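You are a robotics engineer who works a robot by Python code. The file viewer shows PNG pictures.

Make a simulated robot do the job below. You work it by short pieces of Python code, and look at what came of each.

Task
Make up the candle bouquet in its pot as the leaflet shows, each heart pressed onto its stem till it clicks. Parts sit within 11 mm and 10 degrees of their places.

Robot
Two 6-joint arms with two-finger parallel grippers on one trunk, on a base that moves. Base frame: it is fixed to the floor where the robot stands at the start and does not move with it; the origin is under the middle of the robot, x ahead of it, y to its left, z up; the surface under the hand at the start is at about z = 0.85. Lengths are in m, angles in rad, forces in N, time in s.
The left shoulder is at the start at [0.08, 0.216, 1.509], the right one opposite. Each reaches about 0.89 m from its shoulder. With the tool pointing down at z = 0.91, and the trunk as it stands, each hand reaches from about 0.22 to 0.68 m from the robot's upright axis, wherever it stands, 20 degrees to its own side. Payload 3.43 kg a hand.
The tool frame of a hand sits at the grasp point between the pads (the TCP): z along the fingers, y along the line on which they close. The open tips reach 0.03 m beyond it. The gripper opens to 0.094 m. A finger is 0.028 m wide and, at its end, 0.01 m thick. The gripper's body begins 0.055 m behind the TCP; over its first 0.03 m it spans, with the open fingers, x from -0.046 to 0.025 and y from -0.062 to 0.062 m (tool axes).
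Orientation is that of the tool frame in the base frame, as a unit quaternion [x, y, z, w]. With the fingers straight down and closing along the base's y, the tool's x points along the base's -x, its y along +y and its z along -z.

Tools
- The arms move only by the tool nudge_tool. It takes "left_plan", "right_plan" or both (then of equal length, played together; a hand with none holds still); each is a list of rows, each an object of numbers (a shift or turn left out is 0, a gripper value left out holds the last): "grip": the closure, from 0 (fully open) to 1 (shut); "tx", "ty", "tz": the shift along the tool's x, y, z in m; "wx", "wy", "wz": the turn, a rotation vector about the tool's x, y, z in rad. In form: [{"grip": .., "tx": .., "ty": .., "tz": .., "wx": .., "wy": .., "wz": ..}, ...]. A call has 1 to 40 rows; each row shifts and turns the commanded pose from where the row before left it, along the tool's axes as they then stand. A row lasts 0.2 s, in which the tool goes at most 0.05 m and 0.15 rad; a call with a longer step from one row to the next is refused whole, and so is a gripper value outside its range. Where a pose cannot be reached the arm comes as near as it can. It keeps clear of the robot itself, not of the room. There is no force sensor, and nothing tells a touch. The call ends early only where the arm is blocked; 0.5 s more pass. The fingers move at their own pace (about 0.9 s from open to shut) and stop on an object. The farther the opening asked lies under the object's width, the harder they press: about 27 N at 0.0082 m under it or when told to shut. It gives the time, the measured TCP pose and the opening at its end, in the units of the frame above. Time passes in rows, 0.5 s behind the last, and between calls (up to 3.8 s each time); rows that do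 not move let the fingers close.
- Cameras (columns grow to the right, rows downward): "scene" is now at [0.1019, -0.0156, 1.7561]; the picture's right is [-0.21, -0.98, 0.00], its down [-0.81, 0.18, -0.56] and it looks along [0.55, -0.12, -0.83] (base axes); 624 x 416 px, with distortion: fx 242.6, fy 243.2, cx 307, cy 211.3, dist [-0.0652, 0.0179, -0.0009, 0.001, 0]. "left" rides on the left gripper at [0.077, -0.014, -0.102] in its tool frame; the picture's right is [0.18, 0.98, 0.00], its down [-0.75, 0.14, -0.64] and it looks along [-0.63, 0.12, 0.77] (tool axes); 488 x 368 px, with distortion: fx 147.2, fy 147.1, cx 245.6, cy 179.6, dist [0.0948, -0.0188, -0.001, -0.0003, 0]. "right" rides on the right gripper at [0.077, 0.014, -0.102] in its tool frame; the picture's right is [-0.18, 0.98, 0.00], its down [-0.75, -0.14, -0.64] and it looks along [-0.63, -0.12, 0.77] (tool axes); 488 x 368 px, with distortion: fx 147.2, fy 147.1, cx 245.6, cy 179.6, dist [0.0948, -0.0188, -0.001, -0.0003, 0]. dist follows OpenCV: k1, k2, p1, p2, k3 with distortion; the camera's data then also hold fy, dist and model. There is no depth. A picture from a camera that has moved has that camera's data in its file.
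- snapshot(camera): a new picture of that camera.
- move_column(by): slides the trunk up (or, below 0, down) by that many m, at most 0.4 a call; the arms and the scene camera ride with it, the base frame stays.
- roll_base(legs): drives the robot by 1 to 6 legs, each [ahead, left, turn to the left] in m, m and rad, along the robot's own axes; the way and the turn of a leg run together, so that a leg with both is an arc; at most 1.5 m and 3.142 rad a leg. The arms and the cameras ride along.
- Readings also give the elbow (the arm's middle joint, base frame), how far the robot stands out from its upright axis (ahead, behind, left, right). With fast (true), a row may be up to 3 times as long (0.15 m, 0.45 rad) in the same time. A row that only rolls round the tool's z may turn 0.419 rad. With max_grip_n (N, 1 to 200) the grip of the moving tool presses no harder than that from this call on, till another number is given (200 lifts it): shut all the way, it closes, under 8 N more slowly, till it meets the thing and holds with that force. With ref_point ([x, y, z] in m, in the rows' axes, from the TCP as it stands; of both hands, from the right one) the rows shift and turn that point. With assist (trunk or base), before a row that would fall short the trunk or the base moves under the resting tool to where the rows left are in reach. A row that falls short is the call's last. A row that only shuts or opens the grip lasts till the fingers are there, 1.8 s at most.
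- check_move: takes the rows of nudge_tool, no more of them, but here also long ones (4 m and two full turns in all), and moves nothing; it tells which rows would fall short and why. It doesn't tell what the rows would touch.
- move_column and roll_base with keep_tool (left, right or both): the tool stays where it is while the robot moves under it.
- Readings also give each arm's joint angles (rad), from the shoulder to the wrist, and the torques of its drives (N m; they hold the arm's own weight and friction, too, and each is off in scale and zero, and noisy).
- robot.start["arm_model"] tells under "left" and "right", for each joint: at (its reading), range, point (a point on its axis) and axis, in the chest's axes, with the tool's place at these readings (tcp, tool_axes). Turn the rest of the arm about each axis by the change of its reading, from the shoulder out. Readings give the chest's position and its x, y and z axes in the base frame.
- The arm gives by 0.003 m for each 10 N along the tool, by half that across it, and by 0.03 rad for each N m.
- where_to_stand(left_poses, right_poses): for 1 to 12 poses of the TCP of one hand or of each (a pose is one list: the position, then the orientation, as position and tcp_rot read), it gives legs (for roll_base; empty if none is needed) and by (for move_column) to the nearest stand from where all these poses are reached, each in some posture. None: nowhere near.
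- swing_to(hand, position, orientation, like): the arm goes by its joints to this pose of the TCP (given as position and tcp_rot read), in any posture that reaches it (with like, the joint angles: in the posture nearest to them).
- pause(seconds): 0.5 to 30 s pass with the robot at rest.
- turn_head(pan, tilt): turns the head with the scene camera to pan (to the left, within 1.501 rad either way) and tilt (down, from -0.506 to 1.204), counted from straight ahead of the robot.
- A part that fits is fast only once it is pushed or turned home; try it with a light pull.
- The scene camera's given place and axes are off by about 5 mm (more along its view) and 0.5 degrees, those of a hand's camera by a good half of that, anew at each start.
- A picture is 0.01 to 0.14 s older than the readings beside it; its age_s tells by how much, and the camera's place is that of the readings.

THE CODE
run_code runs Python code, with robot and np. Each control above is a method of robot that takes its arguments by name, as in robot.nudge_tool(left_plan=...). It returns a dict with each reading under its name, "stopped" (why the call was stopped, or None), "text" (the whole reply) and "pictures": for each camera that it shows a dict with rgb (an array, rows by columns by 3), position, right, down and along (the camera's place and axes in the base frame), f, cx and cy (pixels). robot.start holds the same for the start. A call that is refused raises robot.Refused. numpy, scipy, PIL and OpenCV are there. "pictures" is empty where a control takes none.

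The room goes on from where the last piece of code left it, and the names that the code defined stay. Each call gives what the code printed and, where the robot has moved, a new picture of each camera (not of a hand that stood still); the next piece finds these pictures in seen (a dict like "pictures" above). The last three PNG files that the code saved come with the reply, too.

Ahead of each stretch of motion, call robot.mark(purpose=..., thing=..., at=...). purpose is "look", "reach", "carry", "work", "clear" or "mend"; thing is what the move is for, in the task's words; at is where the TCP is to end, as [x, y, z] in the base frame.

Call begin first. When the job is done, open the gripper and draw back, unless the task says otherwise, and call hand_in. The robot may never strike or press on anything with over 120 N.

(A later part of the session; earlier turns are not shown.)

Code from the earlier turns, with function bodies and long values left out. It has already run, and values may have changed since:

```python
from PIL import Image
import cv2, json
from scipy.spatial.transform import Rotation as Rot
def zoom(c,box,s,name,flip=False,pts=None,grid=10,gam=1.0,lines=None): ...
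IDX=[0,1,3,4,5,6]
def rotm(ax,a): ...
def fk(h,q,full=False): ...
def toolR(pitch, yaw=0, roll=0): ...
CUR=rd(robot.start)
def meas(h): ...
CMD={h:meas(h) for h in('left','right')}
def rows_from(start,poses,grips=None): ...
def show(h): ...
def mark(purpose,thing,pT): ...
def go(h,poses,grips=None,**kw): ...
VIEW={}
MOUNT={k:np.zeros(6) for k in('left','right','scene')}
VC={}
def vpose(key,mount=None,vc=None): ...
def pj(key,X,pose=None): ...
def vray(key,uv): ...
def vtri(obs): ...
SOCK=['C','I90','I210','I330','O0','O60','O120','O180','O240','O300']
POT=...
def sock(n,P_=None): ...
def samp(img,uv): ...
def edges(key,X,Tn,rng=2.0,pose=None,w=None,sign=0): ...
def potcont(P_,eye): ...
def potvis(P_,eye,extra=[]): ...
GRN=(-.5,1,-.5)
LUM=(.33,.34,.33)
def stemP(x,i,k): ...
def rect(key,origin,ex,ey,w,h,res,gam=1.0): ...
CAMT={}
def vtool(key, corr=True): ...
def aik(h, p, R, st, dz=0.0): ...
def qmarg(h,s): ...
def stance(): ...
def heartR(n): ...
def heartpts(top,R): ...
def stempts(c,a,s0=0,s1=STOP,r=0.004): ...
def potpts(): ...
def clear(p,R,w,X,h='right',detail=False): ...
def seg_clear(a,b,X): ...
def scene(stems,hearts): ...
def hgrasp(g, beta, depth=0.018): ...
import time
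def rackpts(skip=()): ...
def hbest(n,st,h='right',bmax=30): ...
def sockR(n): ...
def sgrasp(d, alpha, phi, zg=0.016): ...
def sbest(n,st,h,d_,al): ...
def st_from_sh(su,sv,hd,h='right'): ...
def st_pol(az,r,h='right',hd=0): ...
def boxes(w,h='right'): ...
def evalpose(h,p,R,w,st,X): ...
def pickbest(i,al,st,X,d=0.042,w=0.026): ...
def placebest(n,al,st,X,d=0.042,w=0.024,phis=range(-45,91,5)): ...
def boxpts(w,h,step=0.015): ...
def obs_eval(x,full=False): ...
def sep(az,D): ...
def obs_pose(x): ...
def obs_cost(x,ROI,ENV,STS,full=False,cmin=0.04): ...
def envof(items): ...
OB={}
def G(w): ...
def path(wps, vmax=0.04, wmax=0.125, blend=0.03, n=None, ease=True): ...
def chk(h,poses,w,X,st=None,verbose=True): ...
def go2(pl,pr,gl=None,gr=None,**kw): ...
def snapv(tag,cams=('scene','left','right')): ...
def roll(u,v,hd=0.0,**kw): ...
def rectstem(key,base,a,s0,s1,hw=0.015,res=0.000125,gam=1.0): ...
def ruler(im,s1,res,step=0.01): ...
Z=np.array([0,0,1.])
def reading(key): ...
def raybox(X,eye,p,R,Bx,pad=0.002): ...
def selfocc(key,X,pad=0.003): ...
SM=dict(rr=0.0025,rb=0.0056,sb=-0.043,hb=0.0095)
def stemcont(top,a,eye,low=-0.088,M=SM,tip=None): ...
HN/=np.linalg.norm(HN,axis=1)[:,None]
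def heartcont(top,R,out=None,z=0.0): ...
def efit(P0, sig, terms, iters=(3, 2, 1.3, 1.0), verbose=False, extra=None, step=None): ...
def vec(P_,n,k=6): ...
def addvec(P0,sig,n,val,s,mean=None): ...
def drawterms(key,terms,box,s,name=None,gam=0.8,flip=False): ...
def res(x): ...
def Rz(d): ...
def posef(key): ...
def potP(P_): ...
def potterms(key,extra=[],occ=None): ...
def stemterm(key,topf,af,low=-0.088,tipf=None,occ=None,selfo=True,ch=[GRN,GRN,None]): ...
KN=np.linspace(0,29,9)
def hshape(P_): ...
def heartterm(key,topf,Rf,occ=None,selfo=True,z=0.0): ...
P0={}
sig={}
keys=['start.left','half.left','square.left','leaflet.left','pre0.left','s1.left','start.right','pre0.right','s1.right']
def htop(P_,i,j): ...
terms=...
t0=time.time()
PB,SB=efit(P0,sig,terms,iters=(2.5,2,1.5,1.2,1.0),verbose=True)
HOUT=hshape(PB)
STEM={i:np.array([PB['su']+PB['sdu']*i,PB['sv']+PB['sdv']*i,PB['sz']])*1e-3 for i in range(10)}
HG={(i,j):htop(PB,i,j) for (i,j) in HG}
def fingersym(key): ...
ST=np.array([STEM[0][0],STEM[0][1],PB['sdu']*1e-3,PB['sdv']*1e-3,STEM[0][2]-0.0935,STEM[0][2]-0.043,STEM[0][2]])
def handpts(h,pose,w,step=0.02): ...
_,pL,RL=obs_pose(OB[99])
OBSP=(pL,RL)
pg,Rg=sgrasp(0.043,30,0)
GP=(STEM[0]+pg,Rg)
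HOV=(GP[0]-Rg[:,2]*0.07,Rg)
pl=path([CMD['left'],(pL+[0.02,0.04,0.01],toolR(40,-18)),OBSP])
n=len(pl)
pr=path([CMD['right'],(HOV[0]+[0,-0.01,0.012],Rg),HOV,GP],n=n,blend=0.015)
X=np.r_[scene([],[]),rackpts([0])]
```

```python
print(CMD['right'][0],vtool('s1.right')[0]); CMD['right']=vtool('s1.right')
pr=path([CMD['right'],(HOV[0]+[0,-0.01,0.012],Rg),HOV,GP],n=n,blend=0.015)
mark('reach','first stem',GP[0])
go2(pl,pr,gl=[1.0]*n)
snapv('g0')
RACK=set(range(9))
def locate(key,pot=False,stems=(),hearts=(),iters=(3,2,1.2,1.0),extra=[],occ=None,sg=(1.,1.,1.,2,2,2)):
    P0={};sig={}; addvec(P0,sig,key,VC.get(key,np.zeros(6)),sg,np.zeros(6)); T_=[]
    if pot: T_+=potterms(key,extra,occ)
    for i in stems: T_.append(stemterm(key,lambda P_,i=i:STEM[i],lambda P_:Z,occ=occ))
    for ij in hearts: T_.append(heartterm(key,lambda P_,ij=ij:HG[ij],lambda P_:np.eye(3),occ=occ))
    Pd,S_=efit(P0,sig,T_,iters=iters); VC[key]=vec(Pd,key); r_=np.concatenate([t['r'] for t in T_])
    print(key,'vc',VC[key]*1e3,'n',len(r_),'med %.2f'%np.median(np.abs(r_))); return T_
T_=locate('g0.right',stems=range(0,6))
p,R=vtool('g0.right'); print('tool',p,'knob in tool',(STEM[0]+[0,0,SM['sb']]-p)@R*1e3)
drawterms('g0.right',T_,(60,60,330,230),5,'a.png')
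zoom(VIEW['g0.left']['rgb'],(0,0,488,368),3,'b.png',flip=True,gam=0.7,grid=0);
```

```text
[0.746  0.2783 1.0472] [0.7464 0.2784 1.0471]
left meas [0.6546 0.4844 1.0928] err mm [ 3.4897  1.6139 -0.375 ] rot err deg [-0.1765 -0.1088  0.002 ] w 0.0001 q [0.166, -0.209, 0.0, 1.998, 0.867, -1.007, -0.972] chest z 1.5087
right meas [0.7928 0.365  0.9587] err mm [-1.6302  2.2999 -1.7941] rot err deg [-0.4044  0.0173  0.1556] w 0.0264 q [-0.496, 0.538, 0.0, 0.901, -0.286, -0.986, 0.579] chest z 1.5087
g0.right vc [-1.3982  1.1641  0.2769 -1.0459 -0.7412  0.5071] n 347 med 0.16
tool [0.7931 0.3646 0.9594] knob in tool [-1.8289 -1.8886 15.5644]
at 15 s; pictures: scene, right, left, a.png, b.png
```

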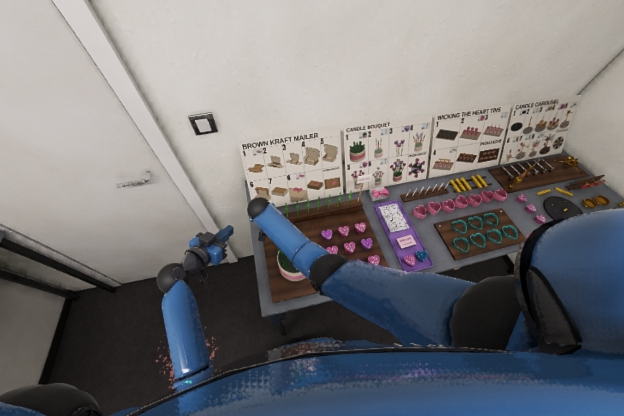

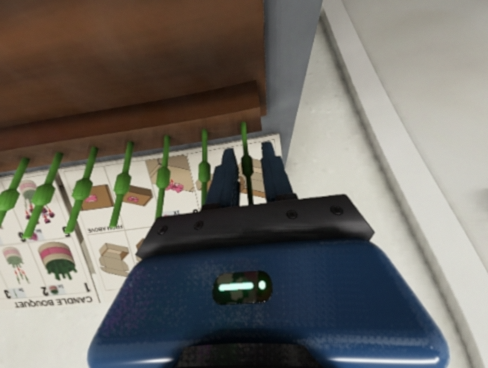

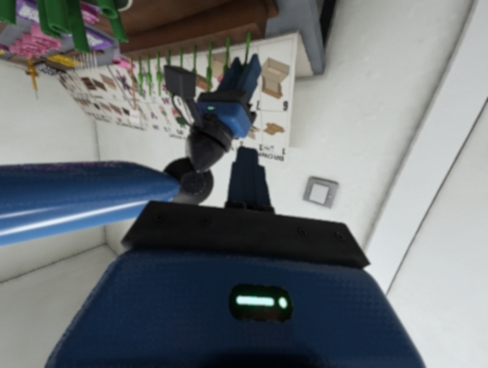

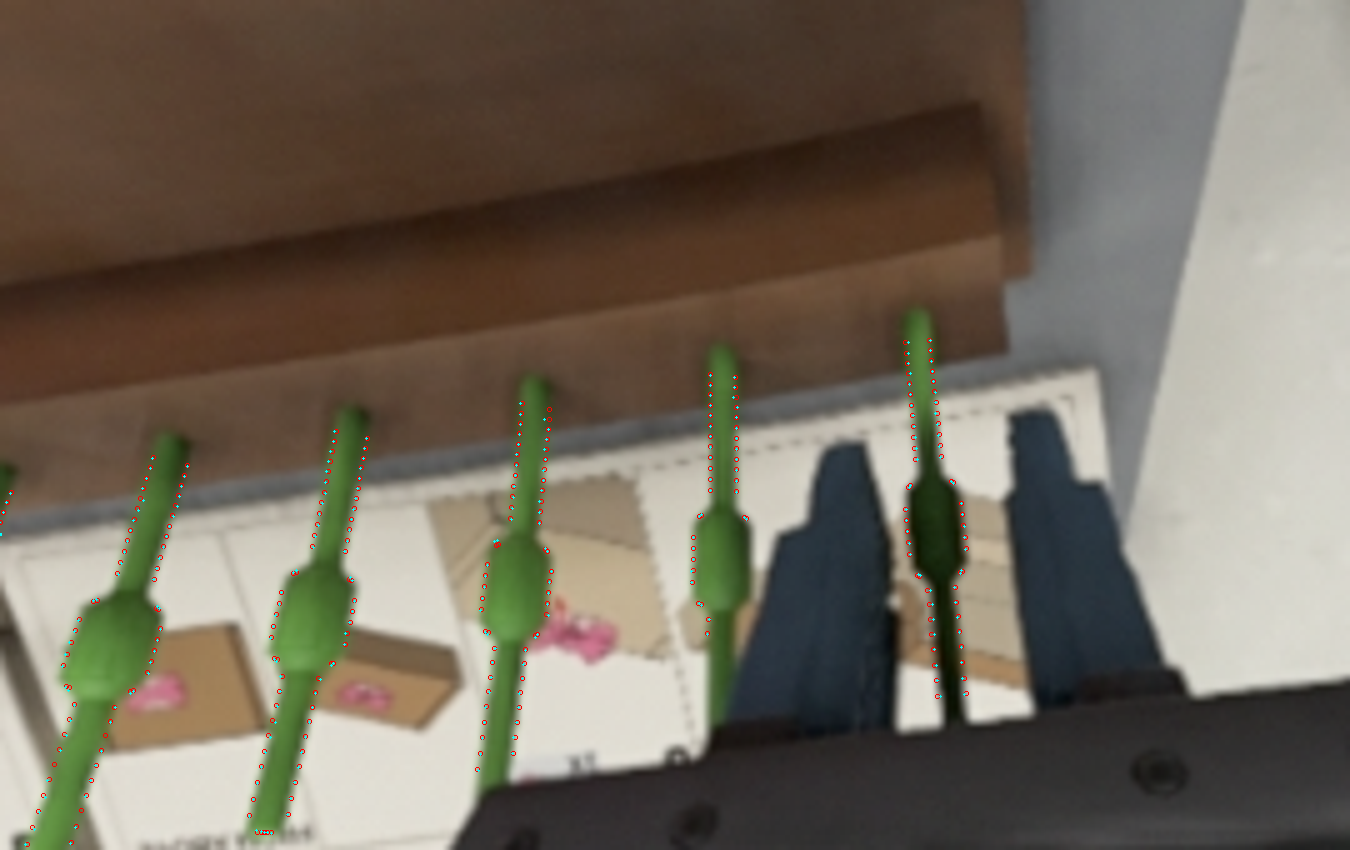

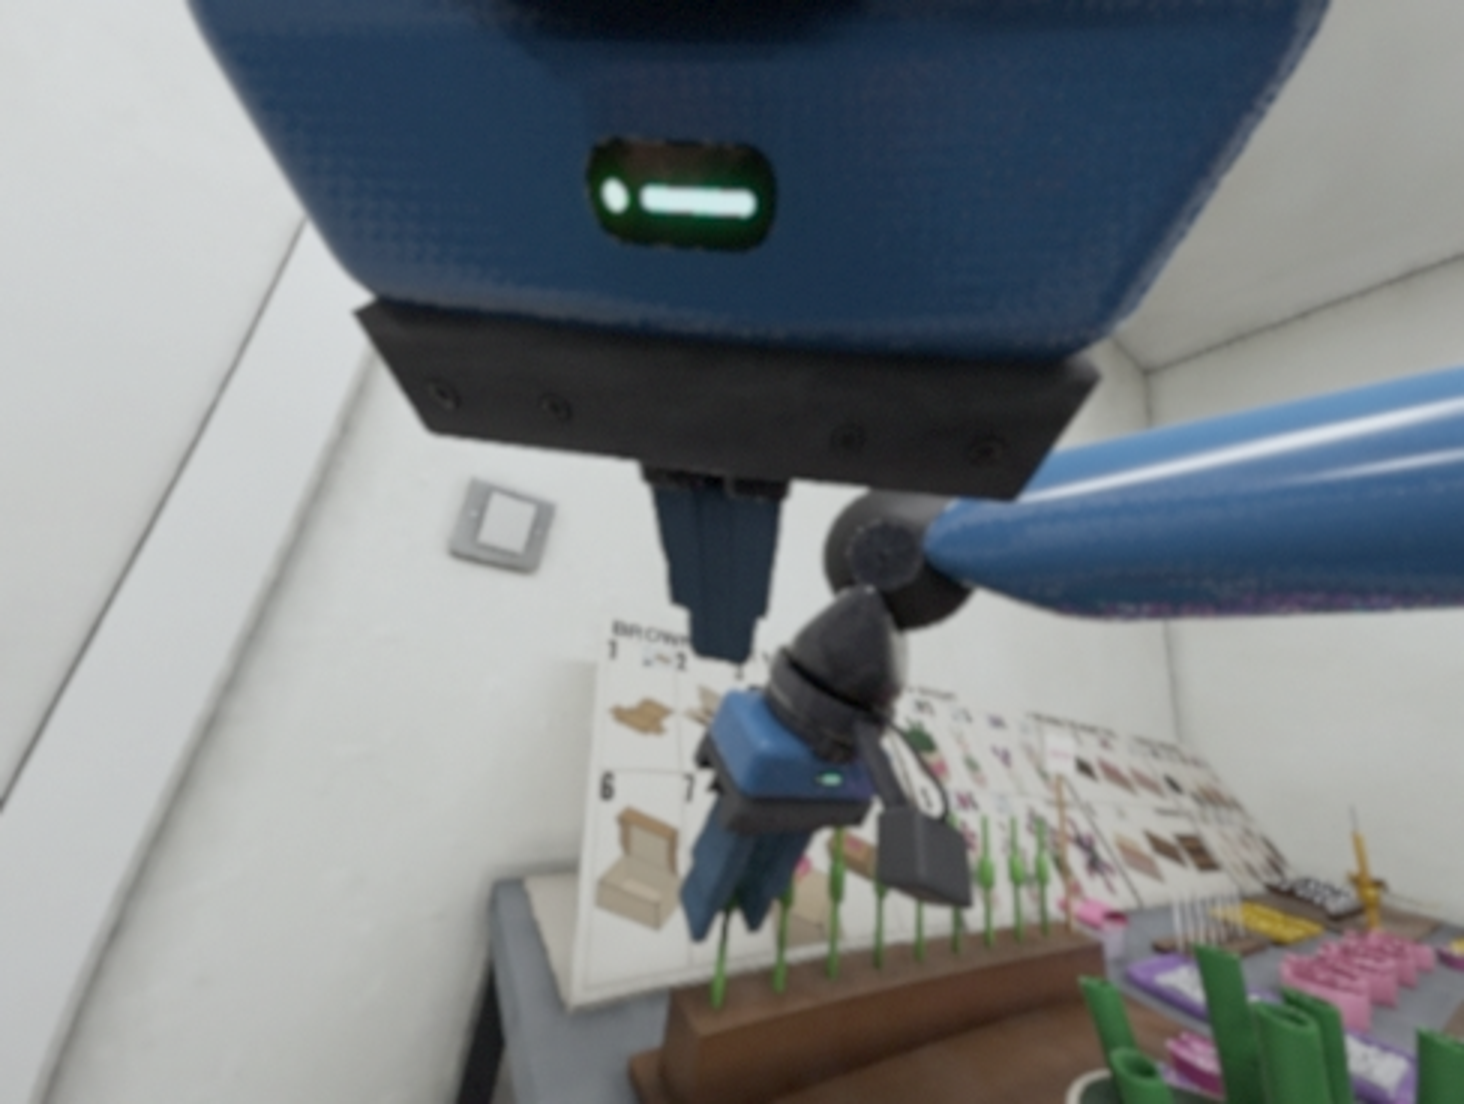

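```python
def boxes(w,h='right'):
    g=w/2; cy=0.014 if h=='right' else -0.014
    return np.array([[-.014,.014,g,g+.0105,0,.03],[-.014,.014,-g-.0105,-g,0,.03],[-.014,.014,g,g+.015,-.055,0],[-.014,.014,-g-.015,-g,-.055,0],
      [-.046,.025,-.062,.062,-.085,-.055],[-.046,.036,-.066,.066,-.14,-.085],[.055,.112,cy-.028,cy+.028,-.15,-.086],[-.042,.042,-.042,.042,-.25,-.14]])
YC=np.array([0,0.0003,0])   # finger centre in my tool frame
def align(R,at,a):
    v=R@at; w=np.cross(v,a); return Rot.from_rotvec(w/max(np.linalg.norm(w),1e-12)*np.arcsin(min(1,np.linalg.norm(w)))).as_matrix()@R
def stem_target(n,s,R0_,HELD):
    c,a=sock(n); R=align(R0_,HELD['a'],a); return c+a*(s+HELD['L'])-R@HELD['t'],R
SLEN=0.128
CMD['right']=vtool('g0.right')
GPc=(GP[0]-GP[1]@YC,GP[1])
go('right',[GPc,GPc],[None,1.0])
snapv('c0',('right','left'))
T_=locate('c0.right',stems=range(1,6))
p,R=vtool('c0.right'); HELD=dict(t=(STEM[0]-p)@R,a=Z@R,L=SLEN); print('tool',p,'knob in tool',(STEM[0]+[0,0,SM['sb']]-p)@R*1e3,HELD,CUR['right_joint torques'])
zoom(VIEW['c0.right']['rgb'],(180,90,320,220),7,'a.png',gam=0.6,pts=pj('c0.right',stemcont(STEM[0],Z,vpose('c0.right')[0])[0]),grid=0)
zoom(VIEW['g0.left']['rgb'],(130,20,300,220),6,'b.png',gam=0.7,flip=True,pts=pj('g0.left',handpts('right',vtool('g0.right'),0.026,0.2)),grid=0);
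```

```text
right meas [0.7951 0.3614 0.9613] err mm [ 0.598  -0.9953  0.8059] rot err deg [ 0.3107  0.0322 -0.2573] w 0.0107 q [-0.487, 0.534, 0.0, 0.911, -0.274, -0.988, 0.578] chest z 1.5087
c0.right vc [-1.5509 -0.1618  0.8796  0.0289  0.237  -0.0195] n 306 med 0.19
tool [0.7951 0.3616 0.9612] knob in tool [ 0.81    1.0401 16.1047] {'t': array([-0.0206,  0.0012, -0.021 ]), 'a': array([-0.5005,  0.0042, -0.8657]), 'L': 0.128} [0.68, 21.12, -0.11, 8.82, -0.47, 0.66, -0.06]
at 16 s; pictures: scene, right, a.png, b.png
```

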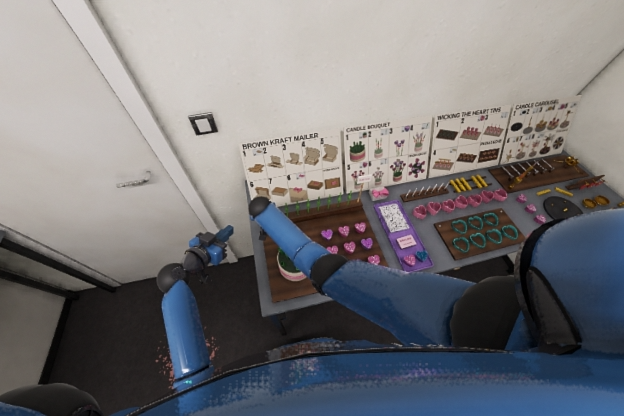

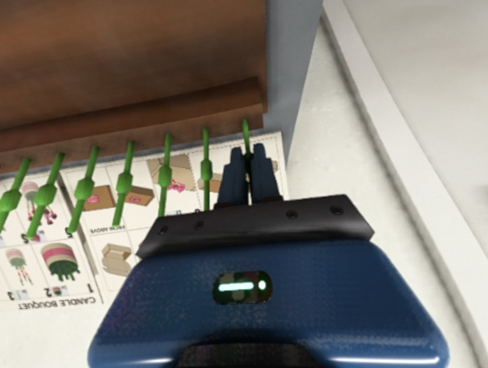

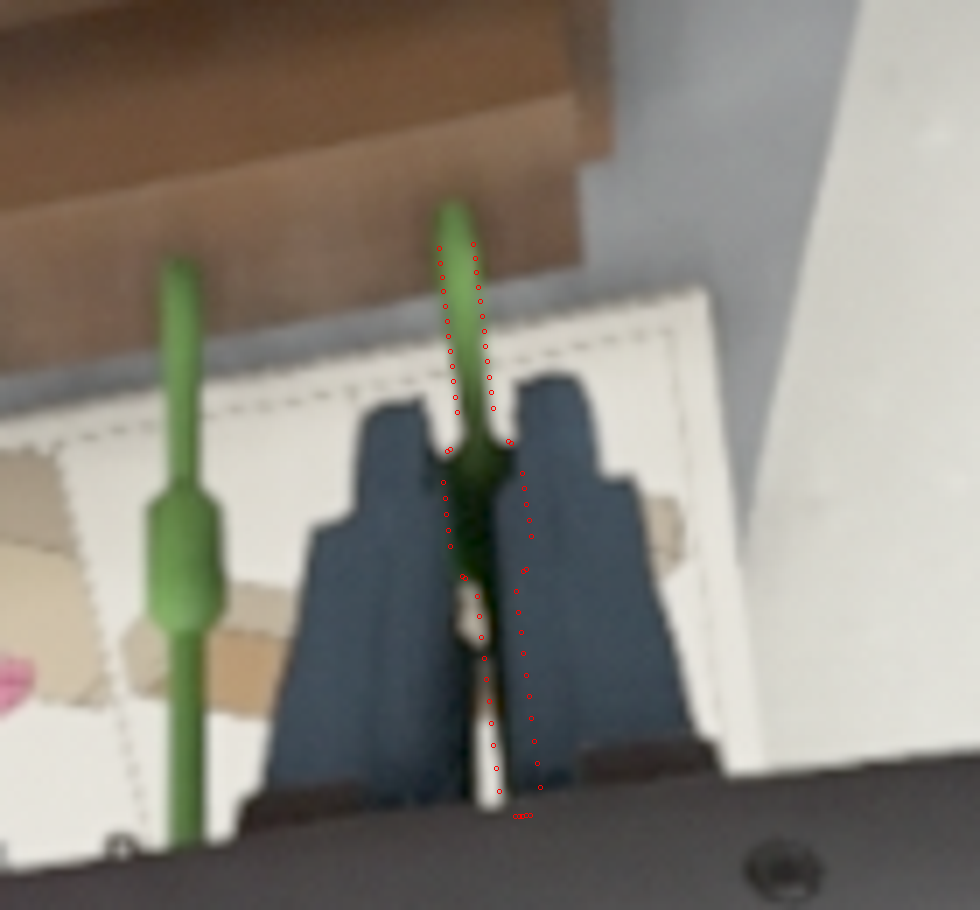

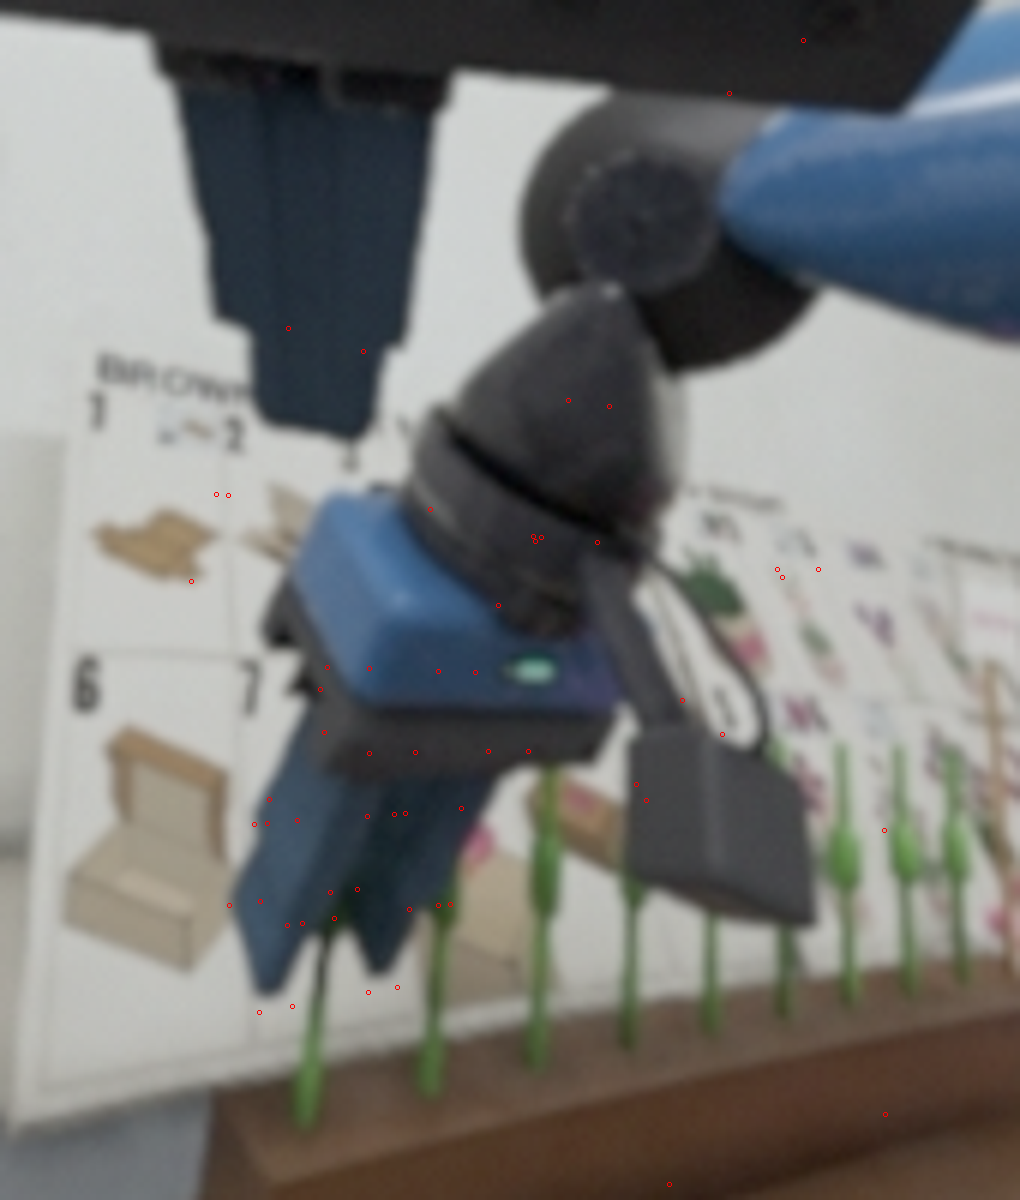

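```python
show('left')
n='I90'; R0_=sockR(n)@toolR(30,25)
tgt=stem_target(n,0.015,R0_,HELD); p0,R0c=CMD['right']
mid=(np.array([0.69,0.325,tgt[0][2]+0.005]),toolR(30,14))
ps=path([CMD['right'],(p0+[0,0,0.02],R0c)],vmax=0.015,ease=False)
ps+=path([ps[-1],(p0+[0,0,0.06],R0c),mid,(tgt[0]+[0,0,0.012],tgt[1]),tgt],blend=0.02,vmax=0.035)
X=np.r_[scene([],[]),rackpts([0]),handpts('left',meas('left'),0.0)]
chk('right',ps,0.011,X)
print(np.array([p+R@(HELD['t']-HELD['a']*SLEN) for p,R in ps]))
mark('carry','first stem',stem_target(n,-0.02,R0_,HELD)[0])
go('right',ps)
snapv('h0',('right','left'))
a_=zoom(VIEW['h0.right']['rgb'],(150,0,350,200),6,'a.png',gam=0.7,grid=10)
zoom(VIEW['h0.left']['rgb'],(0,0,200,200),6,'b.png',flip=True,gam=0.7,grid=10);
```

```text
left meas [0.6545 0.4846 1.0929] err mm [ 3.4052  1.7951 -0.275 ] rot err deg [-0.1765 -0.1088  0.002 ] w 0.0001 q [0.166, -0.209, 0.0, 1.998, 0.866, -1.007, -0.972] chest z 1.5087
right 12 rows; min joint margin 0.27 (row 10), min clearance 19 mm (row 1), max dq 0.19
[[0.8018 0.363  0.871 ]
 [0.8018 0.363  0.881 ]
 [0.8018 0.363  0.8972]
 [0.7944 0.3605 0.9277]
 [0.7718 0.3529 0.9497]
 [0.749  0.3451 0.9715]
 [0.7262 0.3374 0.9933]
 [0.7031 0.3296 1.0148]
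 [0.6721 0.324  1.0229]
 [0.6394 0.3193 1.0252]
 [0.6069 0.3147 1.0272]
 [0.5973 0.3133 1.0165]]
right meas [0.5905 0.3209 1.1166] err mm [-0.6231 -0.8034  0.8791] rot err deg [ 0.2318 -0.3047 -0.3326] w 0.0107 q [-0.59, 0.023, 0.0, 2.157, -0.164, -1.716, 0.056] chest z 1.5087
at 18 s; pictures: scene, right, a.png, b.png
```

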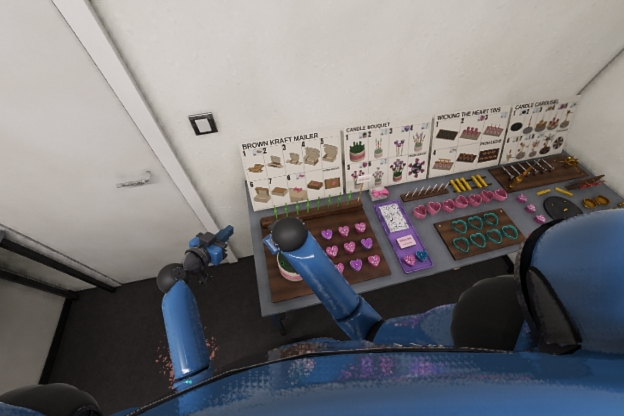

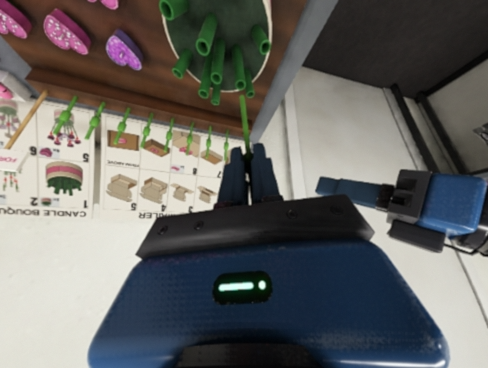

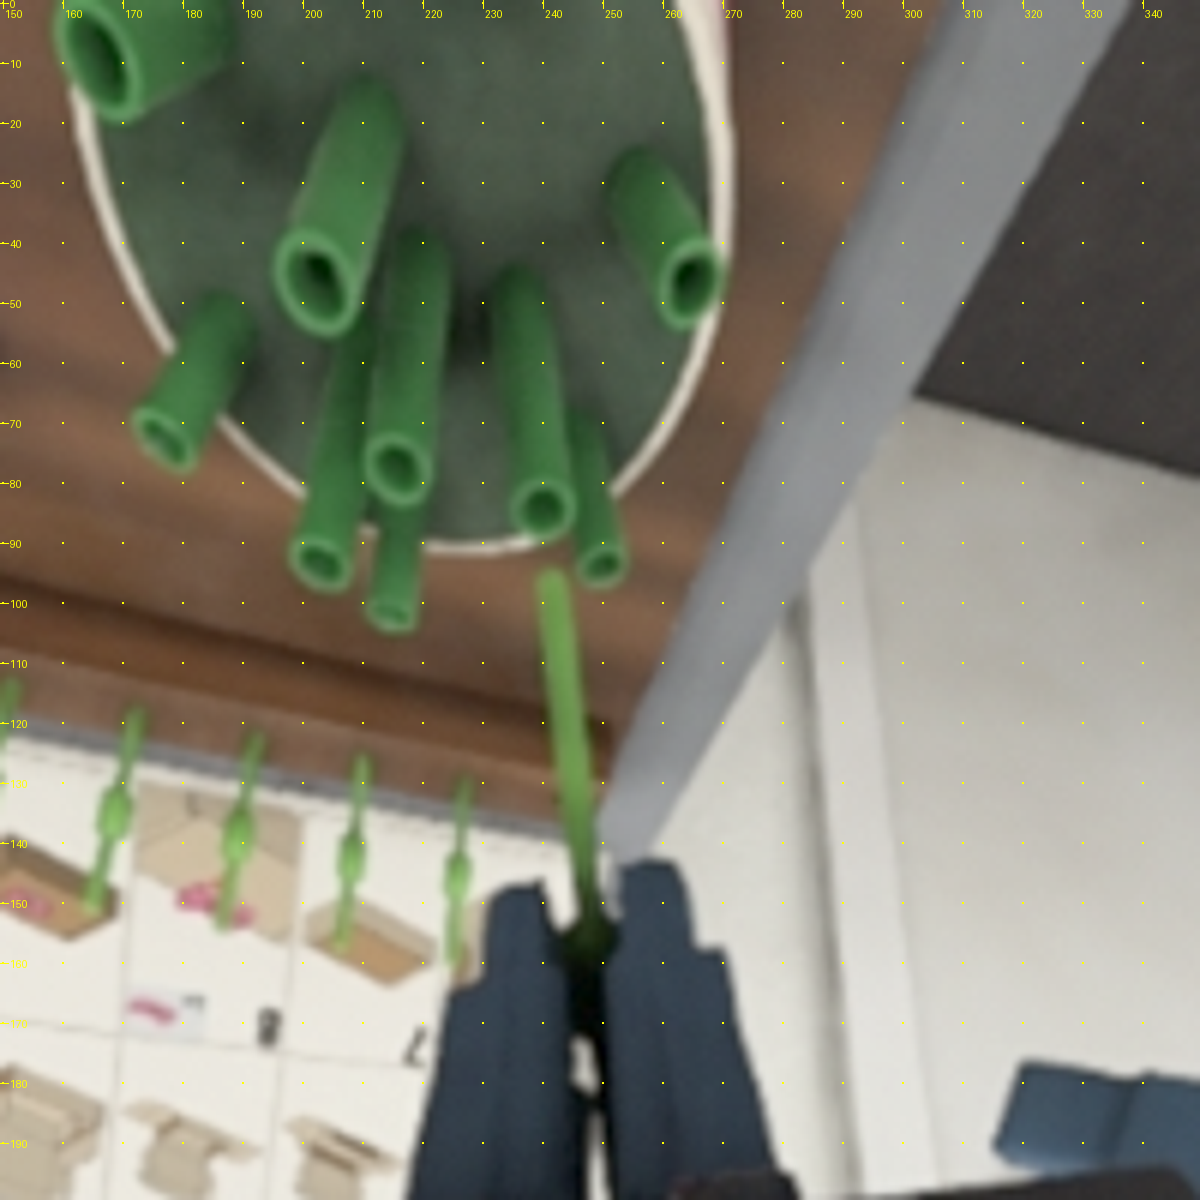

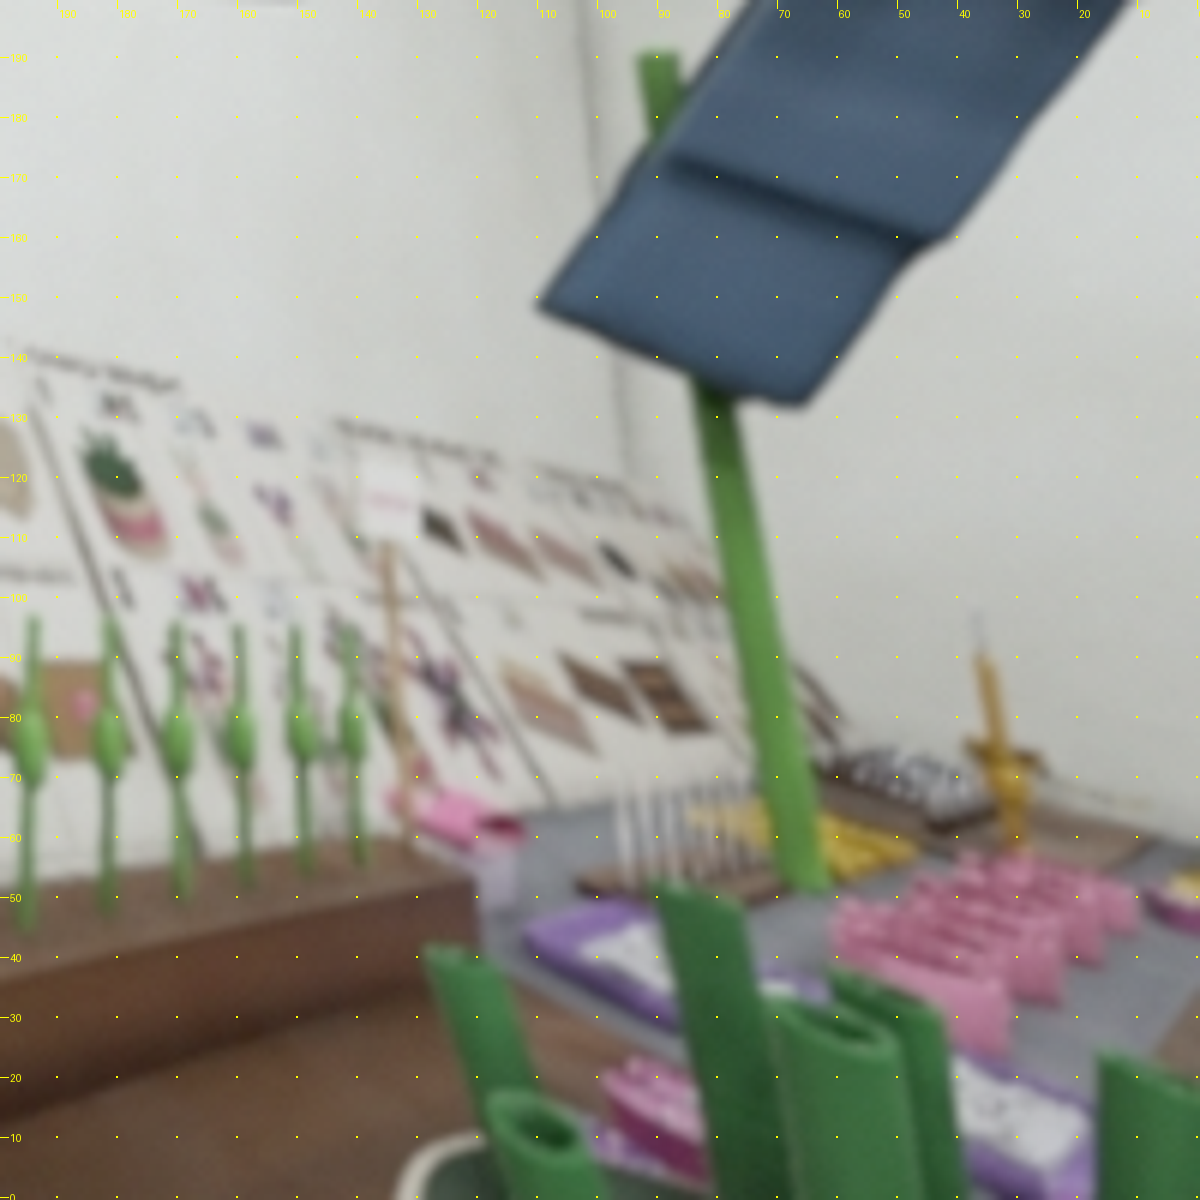

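```python
def toolof(key,pose):
    cam=VIEW[key]['cam']; pc,Rc=CAMT[cam]; m=MOUNT[cam]; R0_=pose[1]@cv2.Rodrigues(m[3:])[0].T; Rt=R0_@Rc.T; return pose[0]-R0_@m[:3]-Rt@pc,Rt
PLACED={}   # socket -> (top,axis)
MOUNTED={}  # socket -> (top centre,R)
def worldocc(skip=(),held=None):
    cy=[]
    for n,(t,a) in PLACED.items():
        if n not in skip: cy+=[(t,a,0.0042,-0.11,0.001),(t,a,0.0075,-0.055,-0.031)]
    for n,(t,R) in MOUNTED.items():
        if 'h'+n not in skip: cy+=[(t,R[:,2],0.026,-0.021,0.002),(t,R[:,2],0.009,-0.033,0.01)]
    return cy+(held or [])
def occluded(X,eye,cyls):
    o=np.zeros(len(X),bool); d=eye-X; Ln=np.linalg.norm(d,axis=1); d=d/Ln[:,None]
    for c,a,r,s0,s1 in cyls:
        w=X-c; wa=w@a; da=d@a; wp=w-wa[:,None]*a; dp=d-da[:,None]*a
        A_=(dp*dp).sum(1)+1e-12; B_=(wp*dp).sum(1); C_=(wp*wp).sum(1)-r*r; disc=B_*B_-A_*C_; sq=np.sqrt(np.maximum(disc,0))
        t0,t1=(-B_-sq)/A_,(-B_+sq)/A_; da=np.where(np.abs(da)<1e-9,1e-9,da); u0,u1=(s0-wa)/da,(s1-wa)/da
        lo=np.maximum(np.maximum(t0,np.minimum(u0,u1)),0.004); hi=np.minimum(np.minimum(t1,np.maximum(u0,u1)),Ln)
        o|=(disc>0)&(lo<hi)
    return o
def mkocc(key,tag,cyls):
    def occ(X,eye):
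        o=occluded(X,eye,cyls)
        if VIEW[key]['cam']!='right' and tag+'.right' in VIEW:
            p,R=vtool(tag+'.right'); o|=raybox(X,eye,p,R,boxes(reading(key)['right_grip_width']),0.002)
        return o
    return occ
def bgterms(key,tag,held=None,pot=True,rack=True,hearts=True):
    T_=[]; cy=worldocc(held=held); potcy=[(*sock(n),0.0075,-0.07,0.001) for n in SOCK]+[(np.array([POT['u'],POT['v'],POT['zp']]),Z,0.066,-0.08,0.001)]
    if pot: T_+=potterms(key,[],mkocc(key,tag,cy))
    if rack:
        for i in RACK:
            oth=[(STEM[j],Z,0.007,-0.093,0.001) for j in RACK if j!=i]
            t=stemterm(key,lambda P_,i=i:STEM[i],lambda P_:Z,occ=mkocc(key,tag,cy+potcy+oth)); t['w']=0.6; T_.append(t)
    if hearts and VIEW[key]['cam']=='right':
        for ij in HG:
            if ij in TAKEN: continue
            t=heartterm(key,lambda P_,ij=ij:HG[ij],lambda P_:np.eye(3),occ=mkocc(key,tag,cy+potcy)); t['w']=0.6; T_.append(t)
    return T_
TAKEN=set()
def measure_stem(tag,n,HELD,cams=('right','left'),freeL=False,st=1.5,sa=25,potfree=False,low=None):
    kr=tag+'.right'; P0={};sig={}; keys=[tag+'.'+c for c in cams]
    for k in keys: addvec(P0,sig,k,VC.get(k,np.zeros(6)),[1.5,1.5,1.5,3,3,3],np.zeros(6))
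    addvec(P0,sig,'k',np.zeros(3),[st,st,st]); addvec(P0,sig,'w',np.zeros(3),[sa,sa,sa]); P0['L']=HELD['L']*1e3; sig['L']=5 if freeL else 0.05
    if potfree:
        for k in('u','v'): P0['p_'+k]=POT[k]*1e3; sig['p_'+k]=2
        P0['p_yaw']=POT['yaw']; sig['p_yaw']=1
    knob0=HELD['t']+HELD['a']*SM['sb']; pr_=posef(kr)
    def inhand(P_):
        a=Rot.from_rotvec(vec(P_,'w',3)).as_matrix()@HELD['a']; return knob0+vec(P_,'k',3)-a*SM['sb'],a
    def world(P_):
        p,R=toolof(kr,pr_(P_)); t,a=inhand(P_); return p+R@t,R@a
    t0,a0=world(P0); held=[(t0,a0,0.0045,-HELD['L']-0.002,0)]
    T_=[]
    for k in keys: T_+=bgterms(k,tag,held)
    # background first, so that the stem's edges start near
    Pb,_=efit({k:v for k,v in P0.items() if k[0] not in 'kwL' or '.' in k},sig,T_,iters=(3.5,2,1.3)); P0.update(Pb)
    for k in keys: VC[k]=vec(P0,k)
    potcy=[(*sock(m),0.0065,-0.07,0.0) for m in SOCK]
    for k in keys:
        occ=mkocc(k,tag,worldocc()+potcy)
        T_.append(stemterm(k,lambda P_:world(P_)[0],lambda P_:world(P_)[1],low=-HELD['L']+0.006 if low is None else low,tipf=(lambda P_:-P_['L']*1e-3) if low is None else None,occ=occ)); T_[-1]['min']=6
    Pd,S_=efit(P0,sig,T_,iters=(4,2.5,1.5,1.0))
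    for k in keys: VC[k]=vec(Pd,k)
    t,a=inhand(Pd); H=dict(t=t,a=a,L=Pd['L']*1e-3); tw,aw=world(Pd); c,ax=sock(n,potP(Pd)); tip=tw-aw*H['L']; p,R=vtool(kr)
    d=tip-c; s=d@ax; lat=d-s*ax
    print(tag,'tip above mouth %.1f'%(s*1e3),'lateral',lat*1e3,'tilt deg',np.degrees(aw-ax*(aw@ax)),'L %.1f'%Pd['L'],'dk',vec(Pd,'k',3)*1e3,'dw',np.degrees(vec(Pd,'w',3)))
    for k in keys: print('  ',k,'vc',VC[k]*1e3,'med',np.median(np.abs(np.concatenate([t['r'] for t in T_ if t['key']==k]))).round(2),'stem n',[len(t['r']) for t in T_[-len(keys):] if t['key']==k])
    if potfree: print('  pot',Pd['p_u']-POT['u']*1e3,Pd['p_v']-POT['v']*1e3,Pd['p_yaw'])
    return H,T_,Pd
def aroundbox(key,X,m=25):
    uv=pj(key,X); lo=np.maximum(uv.min(0)-m,0); hi=np.minimum(uv.max(0)+m,[488,368]); return tuple(int(x) for x in(*lo,*hi))
def sheet(tag,T_,X,name='a.png',cams=('right','left'),H=900,m=22):
    ims=[]
    for c in cams:
        k=tag+'.'+c; b=aroundbox(k,X,m); s=min(H/(b[3]-b[1]),850/(b[2]-b[0]))
        im=drawterms(k,T_,b,s,flip=True) if T_ else zoom(VIEW[k]['rgb'],b,s,name,flip=True,gam=0.75,grid=0)
        ims.append(np.pad(np.array(im),((0,H+2-im.height),(0,6),(0,0))))
    Image.fromarray(np.hstack(ims)).save(name)
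RACK.discard(0)
print(vtri([('h0.right',(241.5,96.3)),('h0.left',(65.5,51.5))]))
p,R=vtool('h0.right'); print(p+R@(HELD['t']-HELD['a']*HELD['L']))
H1,T_,Pd=measure_stem('h0','I90',HELD,freeL=True)
c,a=sock('I90'); sheet('h0',T_,np.array([c-a*0.03,c+a*0.15,sock('O300')[0],sock('O120')[0]]))
```

```text
(array([0.5975, 0.3151, 1.0187]), array([-0.2773,  1.3609, -0.3865, -0.6041]))
[0.5957 0.3148 1.0183]
h0 tip above mouth 16.4 lateral [ 0.3199  0.1516 -0.0191] tilt deg [-0.2922 -0.2024  0.0255] L 128.5 dk [-0.3494  0.1696 -0.0494] dw [ 0.0737 -0.1603 -0.0434]
   h0.right vc [-1.7931  0.3187  1.1117  0.4745  0.092   0.7037] med 0.2 stem n [26]
   h0.left vc [ 0.4768 -0.4698 -0.4438  2.2802 -0.9537 -1.5813] med 0.22 stem n [33]
at 18 s; pictures: a.png
```

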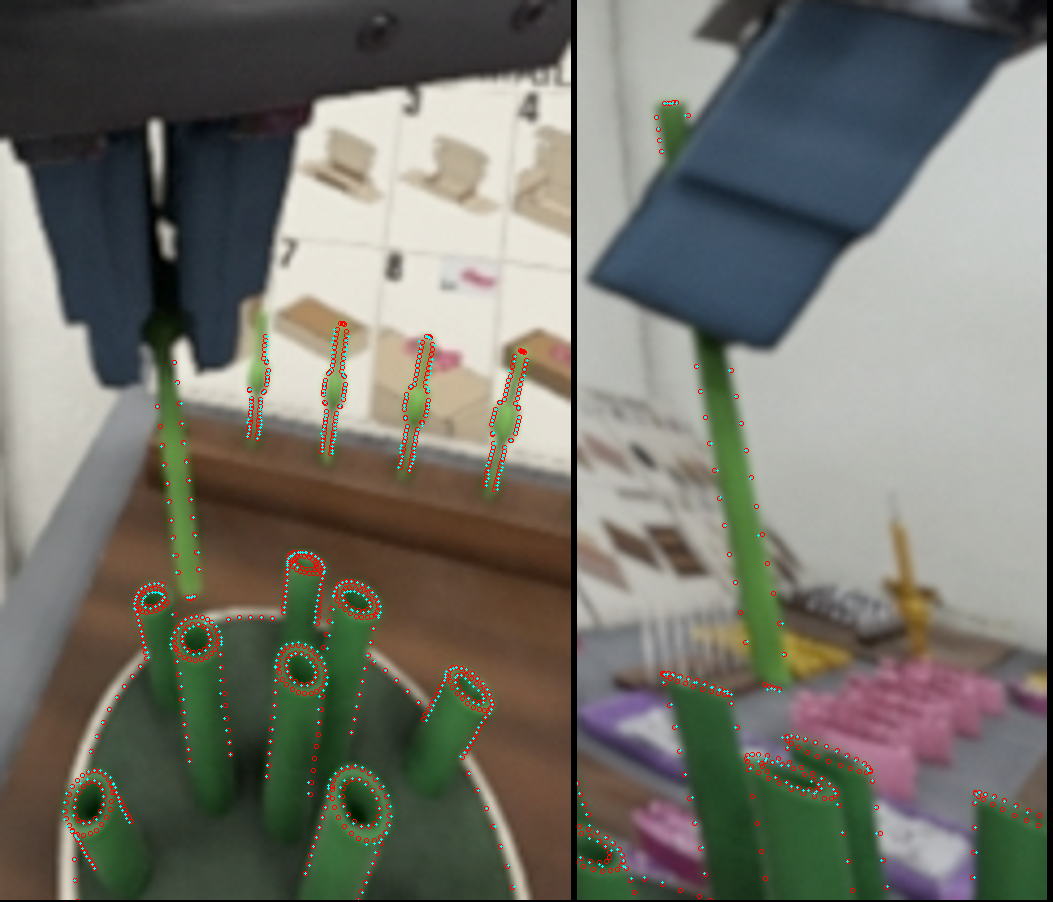

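```python
HELD=H1; SLEN=0.1285
CMD['right']=vtool('h0.right'); Rk=CMD['right'][1]
ps=[stem_target('I90',s,Rk,HELD) for s in(0.008,0.002,-0.002,-0.005)]
mark('work','first stem',stem_target('I90',-0.025,Rk,HELD)[0])
print(CUR['right_joint torques'])
go('right',ps); print(CUR['right_joint torques'])
snapv('i0',('right','left'))
H2,T_,Pd=measure_stem('i0','I90',HELD,low=-0.115)
sheet('i0',T_,np.array([c-a*0.03,c+a*0.15,sock('O300')[0],sock('O120')[0]]))
```

```text
[0.52, 11.18, 0.28, 7.6, 0.0, 0.68, 0.0]
right meas [0.5922 0.3189 1.0942] err mm [ 1.2687 -0.1673 -2.0557] rot err deg [-0.1553  0.3063  0.0864] w 0.0107 q [-0.583, 0.002, 0.0, 2.108, -0.157, -1.658, 0.061] chest z 1.5084
[-0.69, 11.24, 0.12, 8.03, 0.38, 1.09, 0.03]
i0 tip above mouth -5.1 lateral [ 0.2502  0.3778 -0.0477] tilt deg [ 0.3447  0.0127 -0.0016] L 128.5 dk [ 0.082  -0.0718 -0.0453] dw [ 0.0085  0.0707 -0.0044]
   i0.right vc [-1.142   0.3995 -1.4386  0.041   0.5016  2.2776] med 0.2 stem n [21]
   i0.left vc [-0.6716 -0.9189 -0.2371  0.7683 -1.3419 -3.3934] med 0.24 stem n [31]
at 20 s; pictures: scene, right, a.png
```

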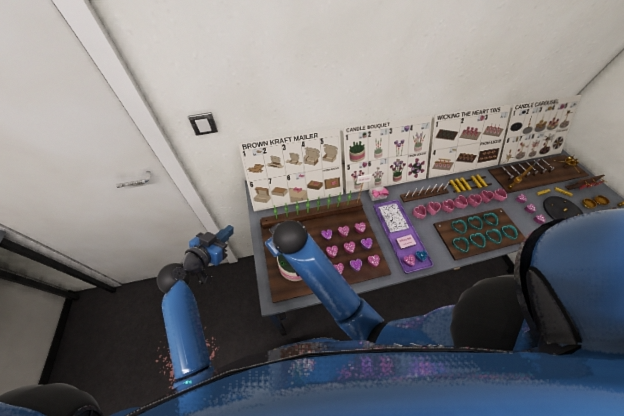

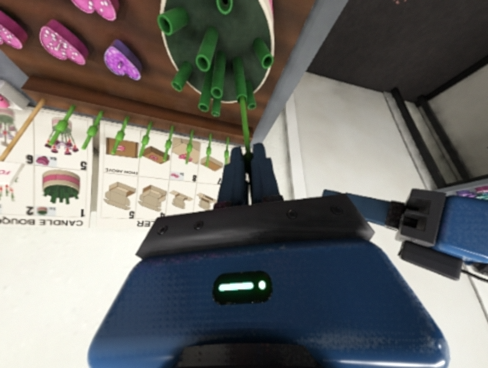

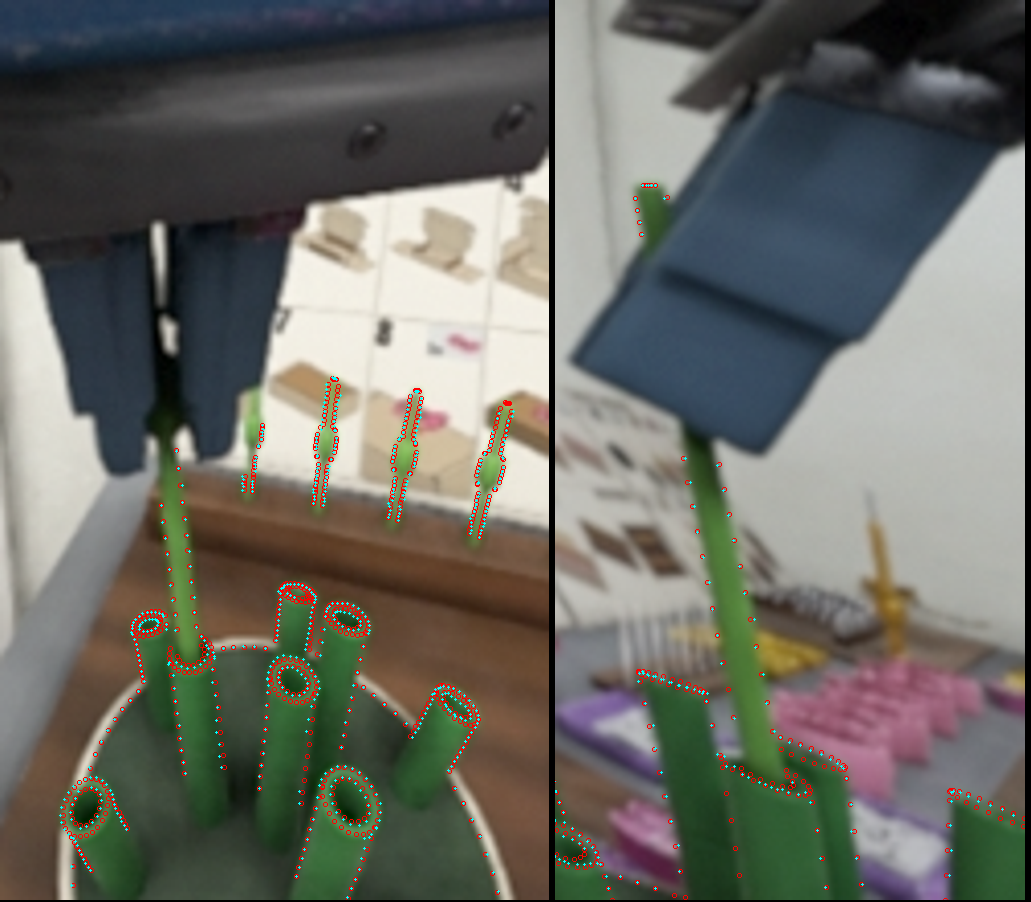

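```python
def force(tau0,tau1=None,h='right'):
    q=np.array(CUR[h+'_joint angles']); t,R,pts,axs=fk(h,q,True); J=np.cross(axs,t-pts)
    dt=(np.array(CUR[h+'_joint torques'] if tau1 is None else tau1)-tau0)[IDX]; W=1/np.array([.5,.5,.35,.25,.25,.1])
    F=np.linalg.lstsq(J*W[:,None],dt*W,rcond=None)[0]; return Rz(stance()[2])@F   # force of the hand on the world
tau0=np.array(CUR['right_joint torques'])
ps=[stem_target('I90',s,Rk,HELD) for s in(-0.011,-0.017,-0.022,-0.026,-0.029)]
go('right',ps); print(CUR['right_joint torques'],'F',force(tau0))
snapv('j0',('right','left'))
H2,T_,Pd=measure_stem('j0','I90',HELD,low=-0.095)
sheet('j0',T_,np.array([c-a*0.03,c+a*0.13,sock('O300')[0],sock('O120')[0]]))
```

```text
right meas [0.5905 0.3152 1.0727] err mm [-0.445  -0.8259  0.2551] rot err deg [ 0.1468  0.3137 -0.0769] w 0.0107 q [-0.571, -0.026, 0.0, 2.065, -0.147, -1.587, 0.063] chest z 1.5084
[0.27, 10.35, 0.03, 8.6, -0.13, 1.22, 0.06] F [-0.3874 -2.8311  1.333 ]
j0 tip above mouth -27.1 lateral [ 0.171   0.2614 -0.033 ] tilt deg [ 0.5942  0.0545 -0.0068] L 128.5 dk [ 0.1375  0.0616 -0.4321] dw [ 0.1925  0.3104 -0.1087]
   j0.right vc [-1.7704  0.6794  0.1068  0.302  -0.1917  2.6019] med 0.2 stem n [21]
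   j0.left vc [-0.6255 -1.2451 -0.1479  0.3702 -1.4867 -2.8929] med 0.23 stem n [28]
at 21 s; pictures: scene, right, a.png
```

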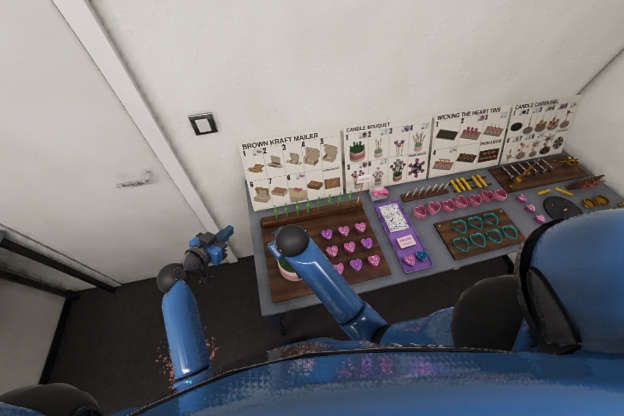

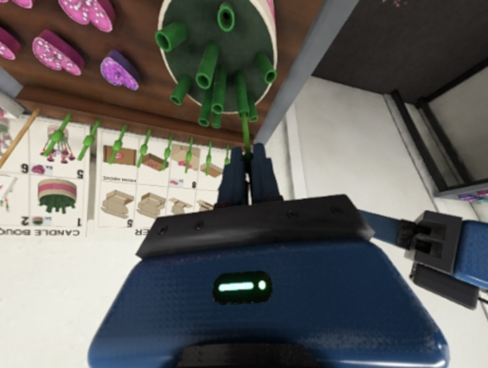

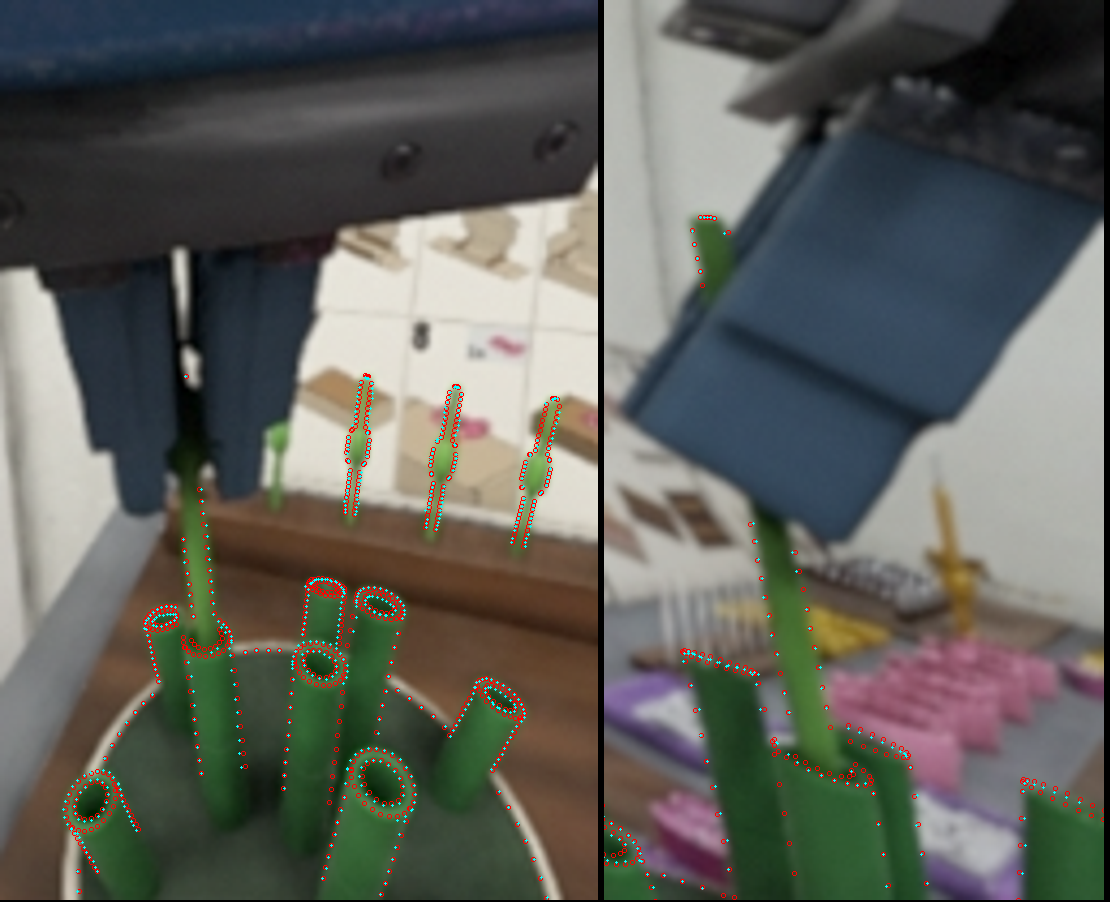

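```python
ps=[stem_target('I90',s,Rk,HELD) for s in(-0.031,-0.033)]
go('right',ps); print(CUR['right_joint torques'],'F',force(tau0))
snapv('k0',('right','left'))
H2,T_,Pd=measure_stem('k0','I90',H2,low=-0.093)
for i in range(3):
    r=robot.snapshot(camera='right'); print(r.get('right_joint torques'),r.get('right_position'),r['time_s'] if 'time_s' in r else None)
```

```text
right meas [0.5921 0.316  1.0715] err mm [1.1436 0.5268 3.0235] rot err deg [0.0935 0.3023 0.1456] w 0.0107 q [-0.572, -0.031, 0.0, 2.061, -0.15, -1.574, 0.066] chest z 1.5085
[-0.11, 8.82, 0.0, 7.53, 0.2, 0.79, 0.05] F [-1.9325 -2.4133 -1.1981]
k0 tip above mouth -29.6 lateral [ 0.0372  0.5732 -0.0724] tilt deg [ 0.6031 -0.1064  0.0135] L 128.5 dk [-0.2086 -0.2648 -0.0289] dw [-0.2698  0.0403  0.1573]
   k0.right vc [ 0.4747  1.3894  0.8342  2.0674 -0.2792  1.1573] med 0.2 stem n [20]
   k0.left vc [-0.6801 -1.31    0.017   0.7579 -1.3696 -2.9863] med 0.22 stem n [28]
None None None
None None None
None None None
at 21 s; pictures: scene
```

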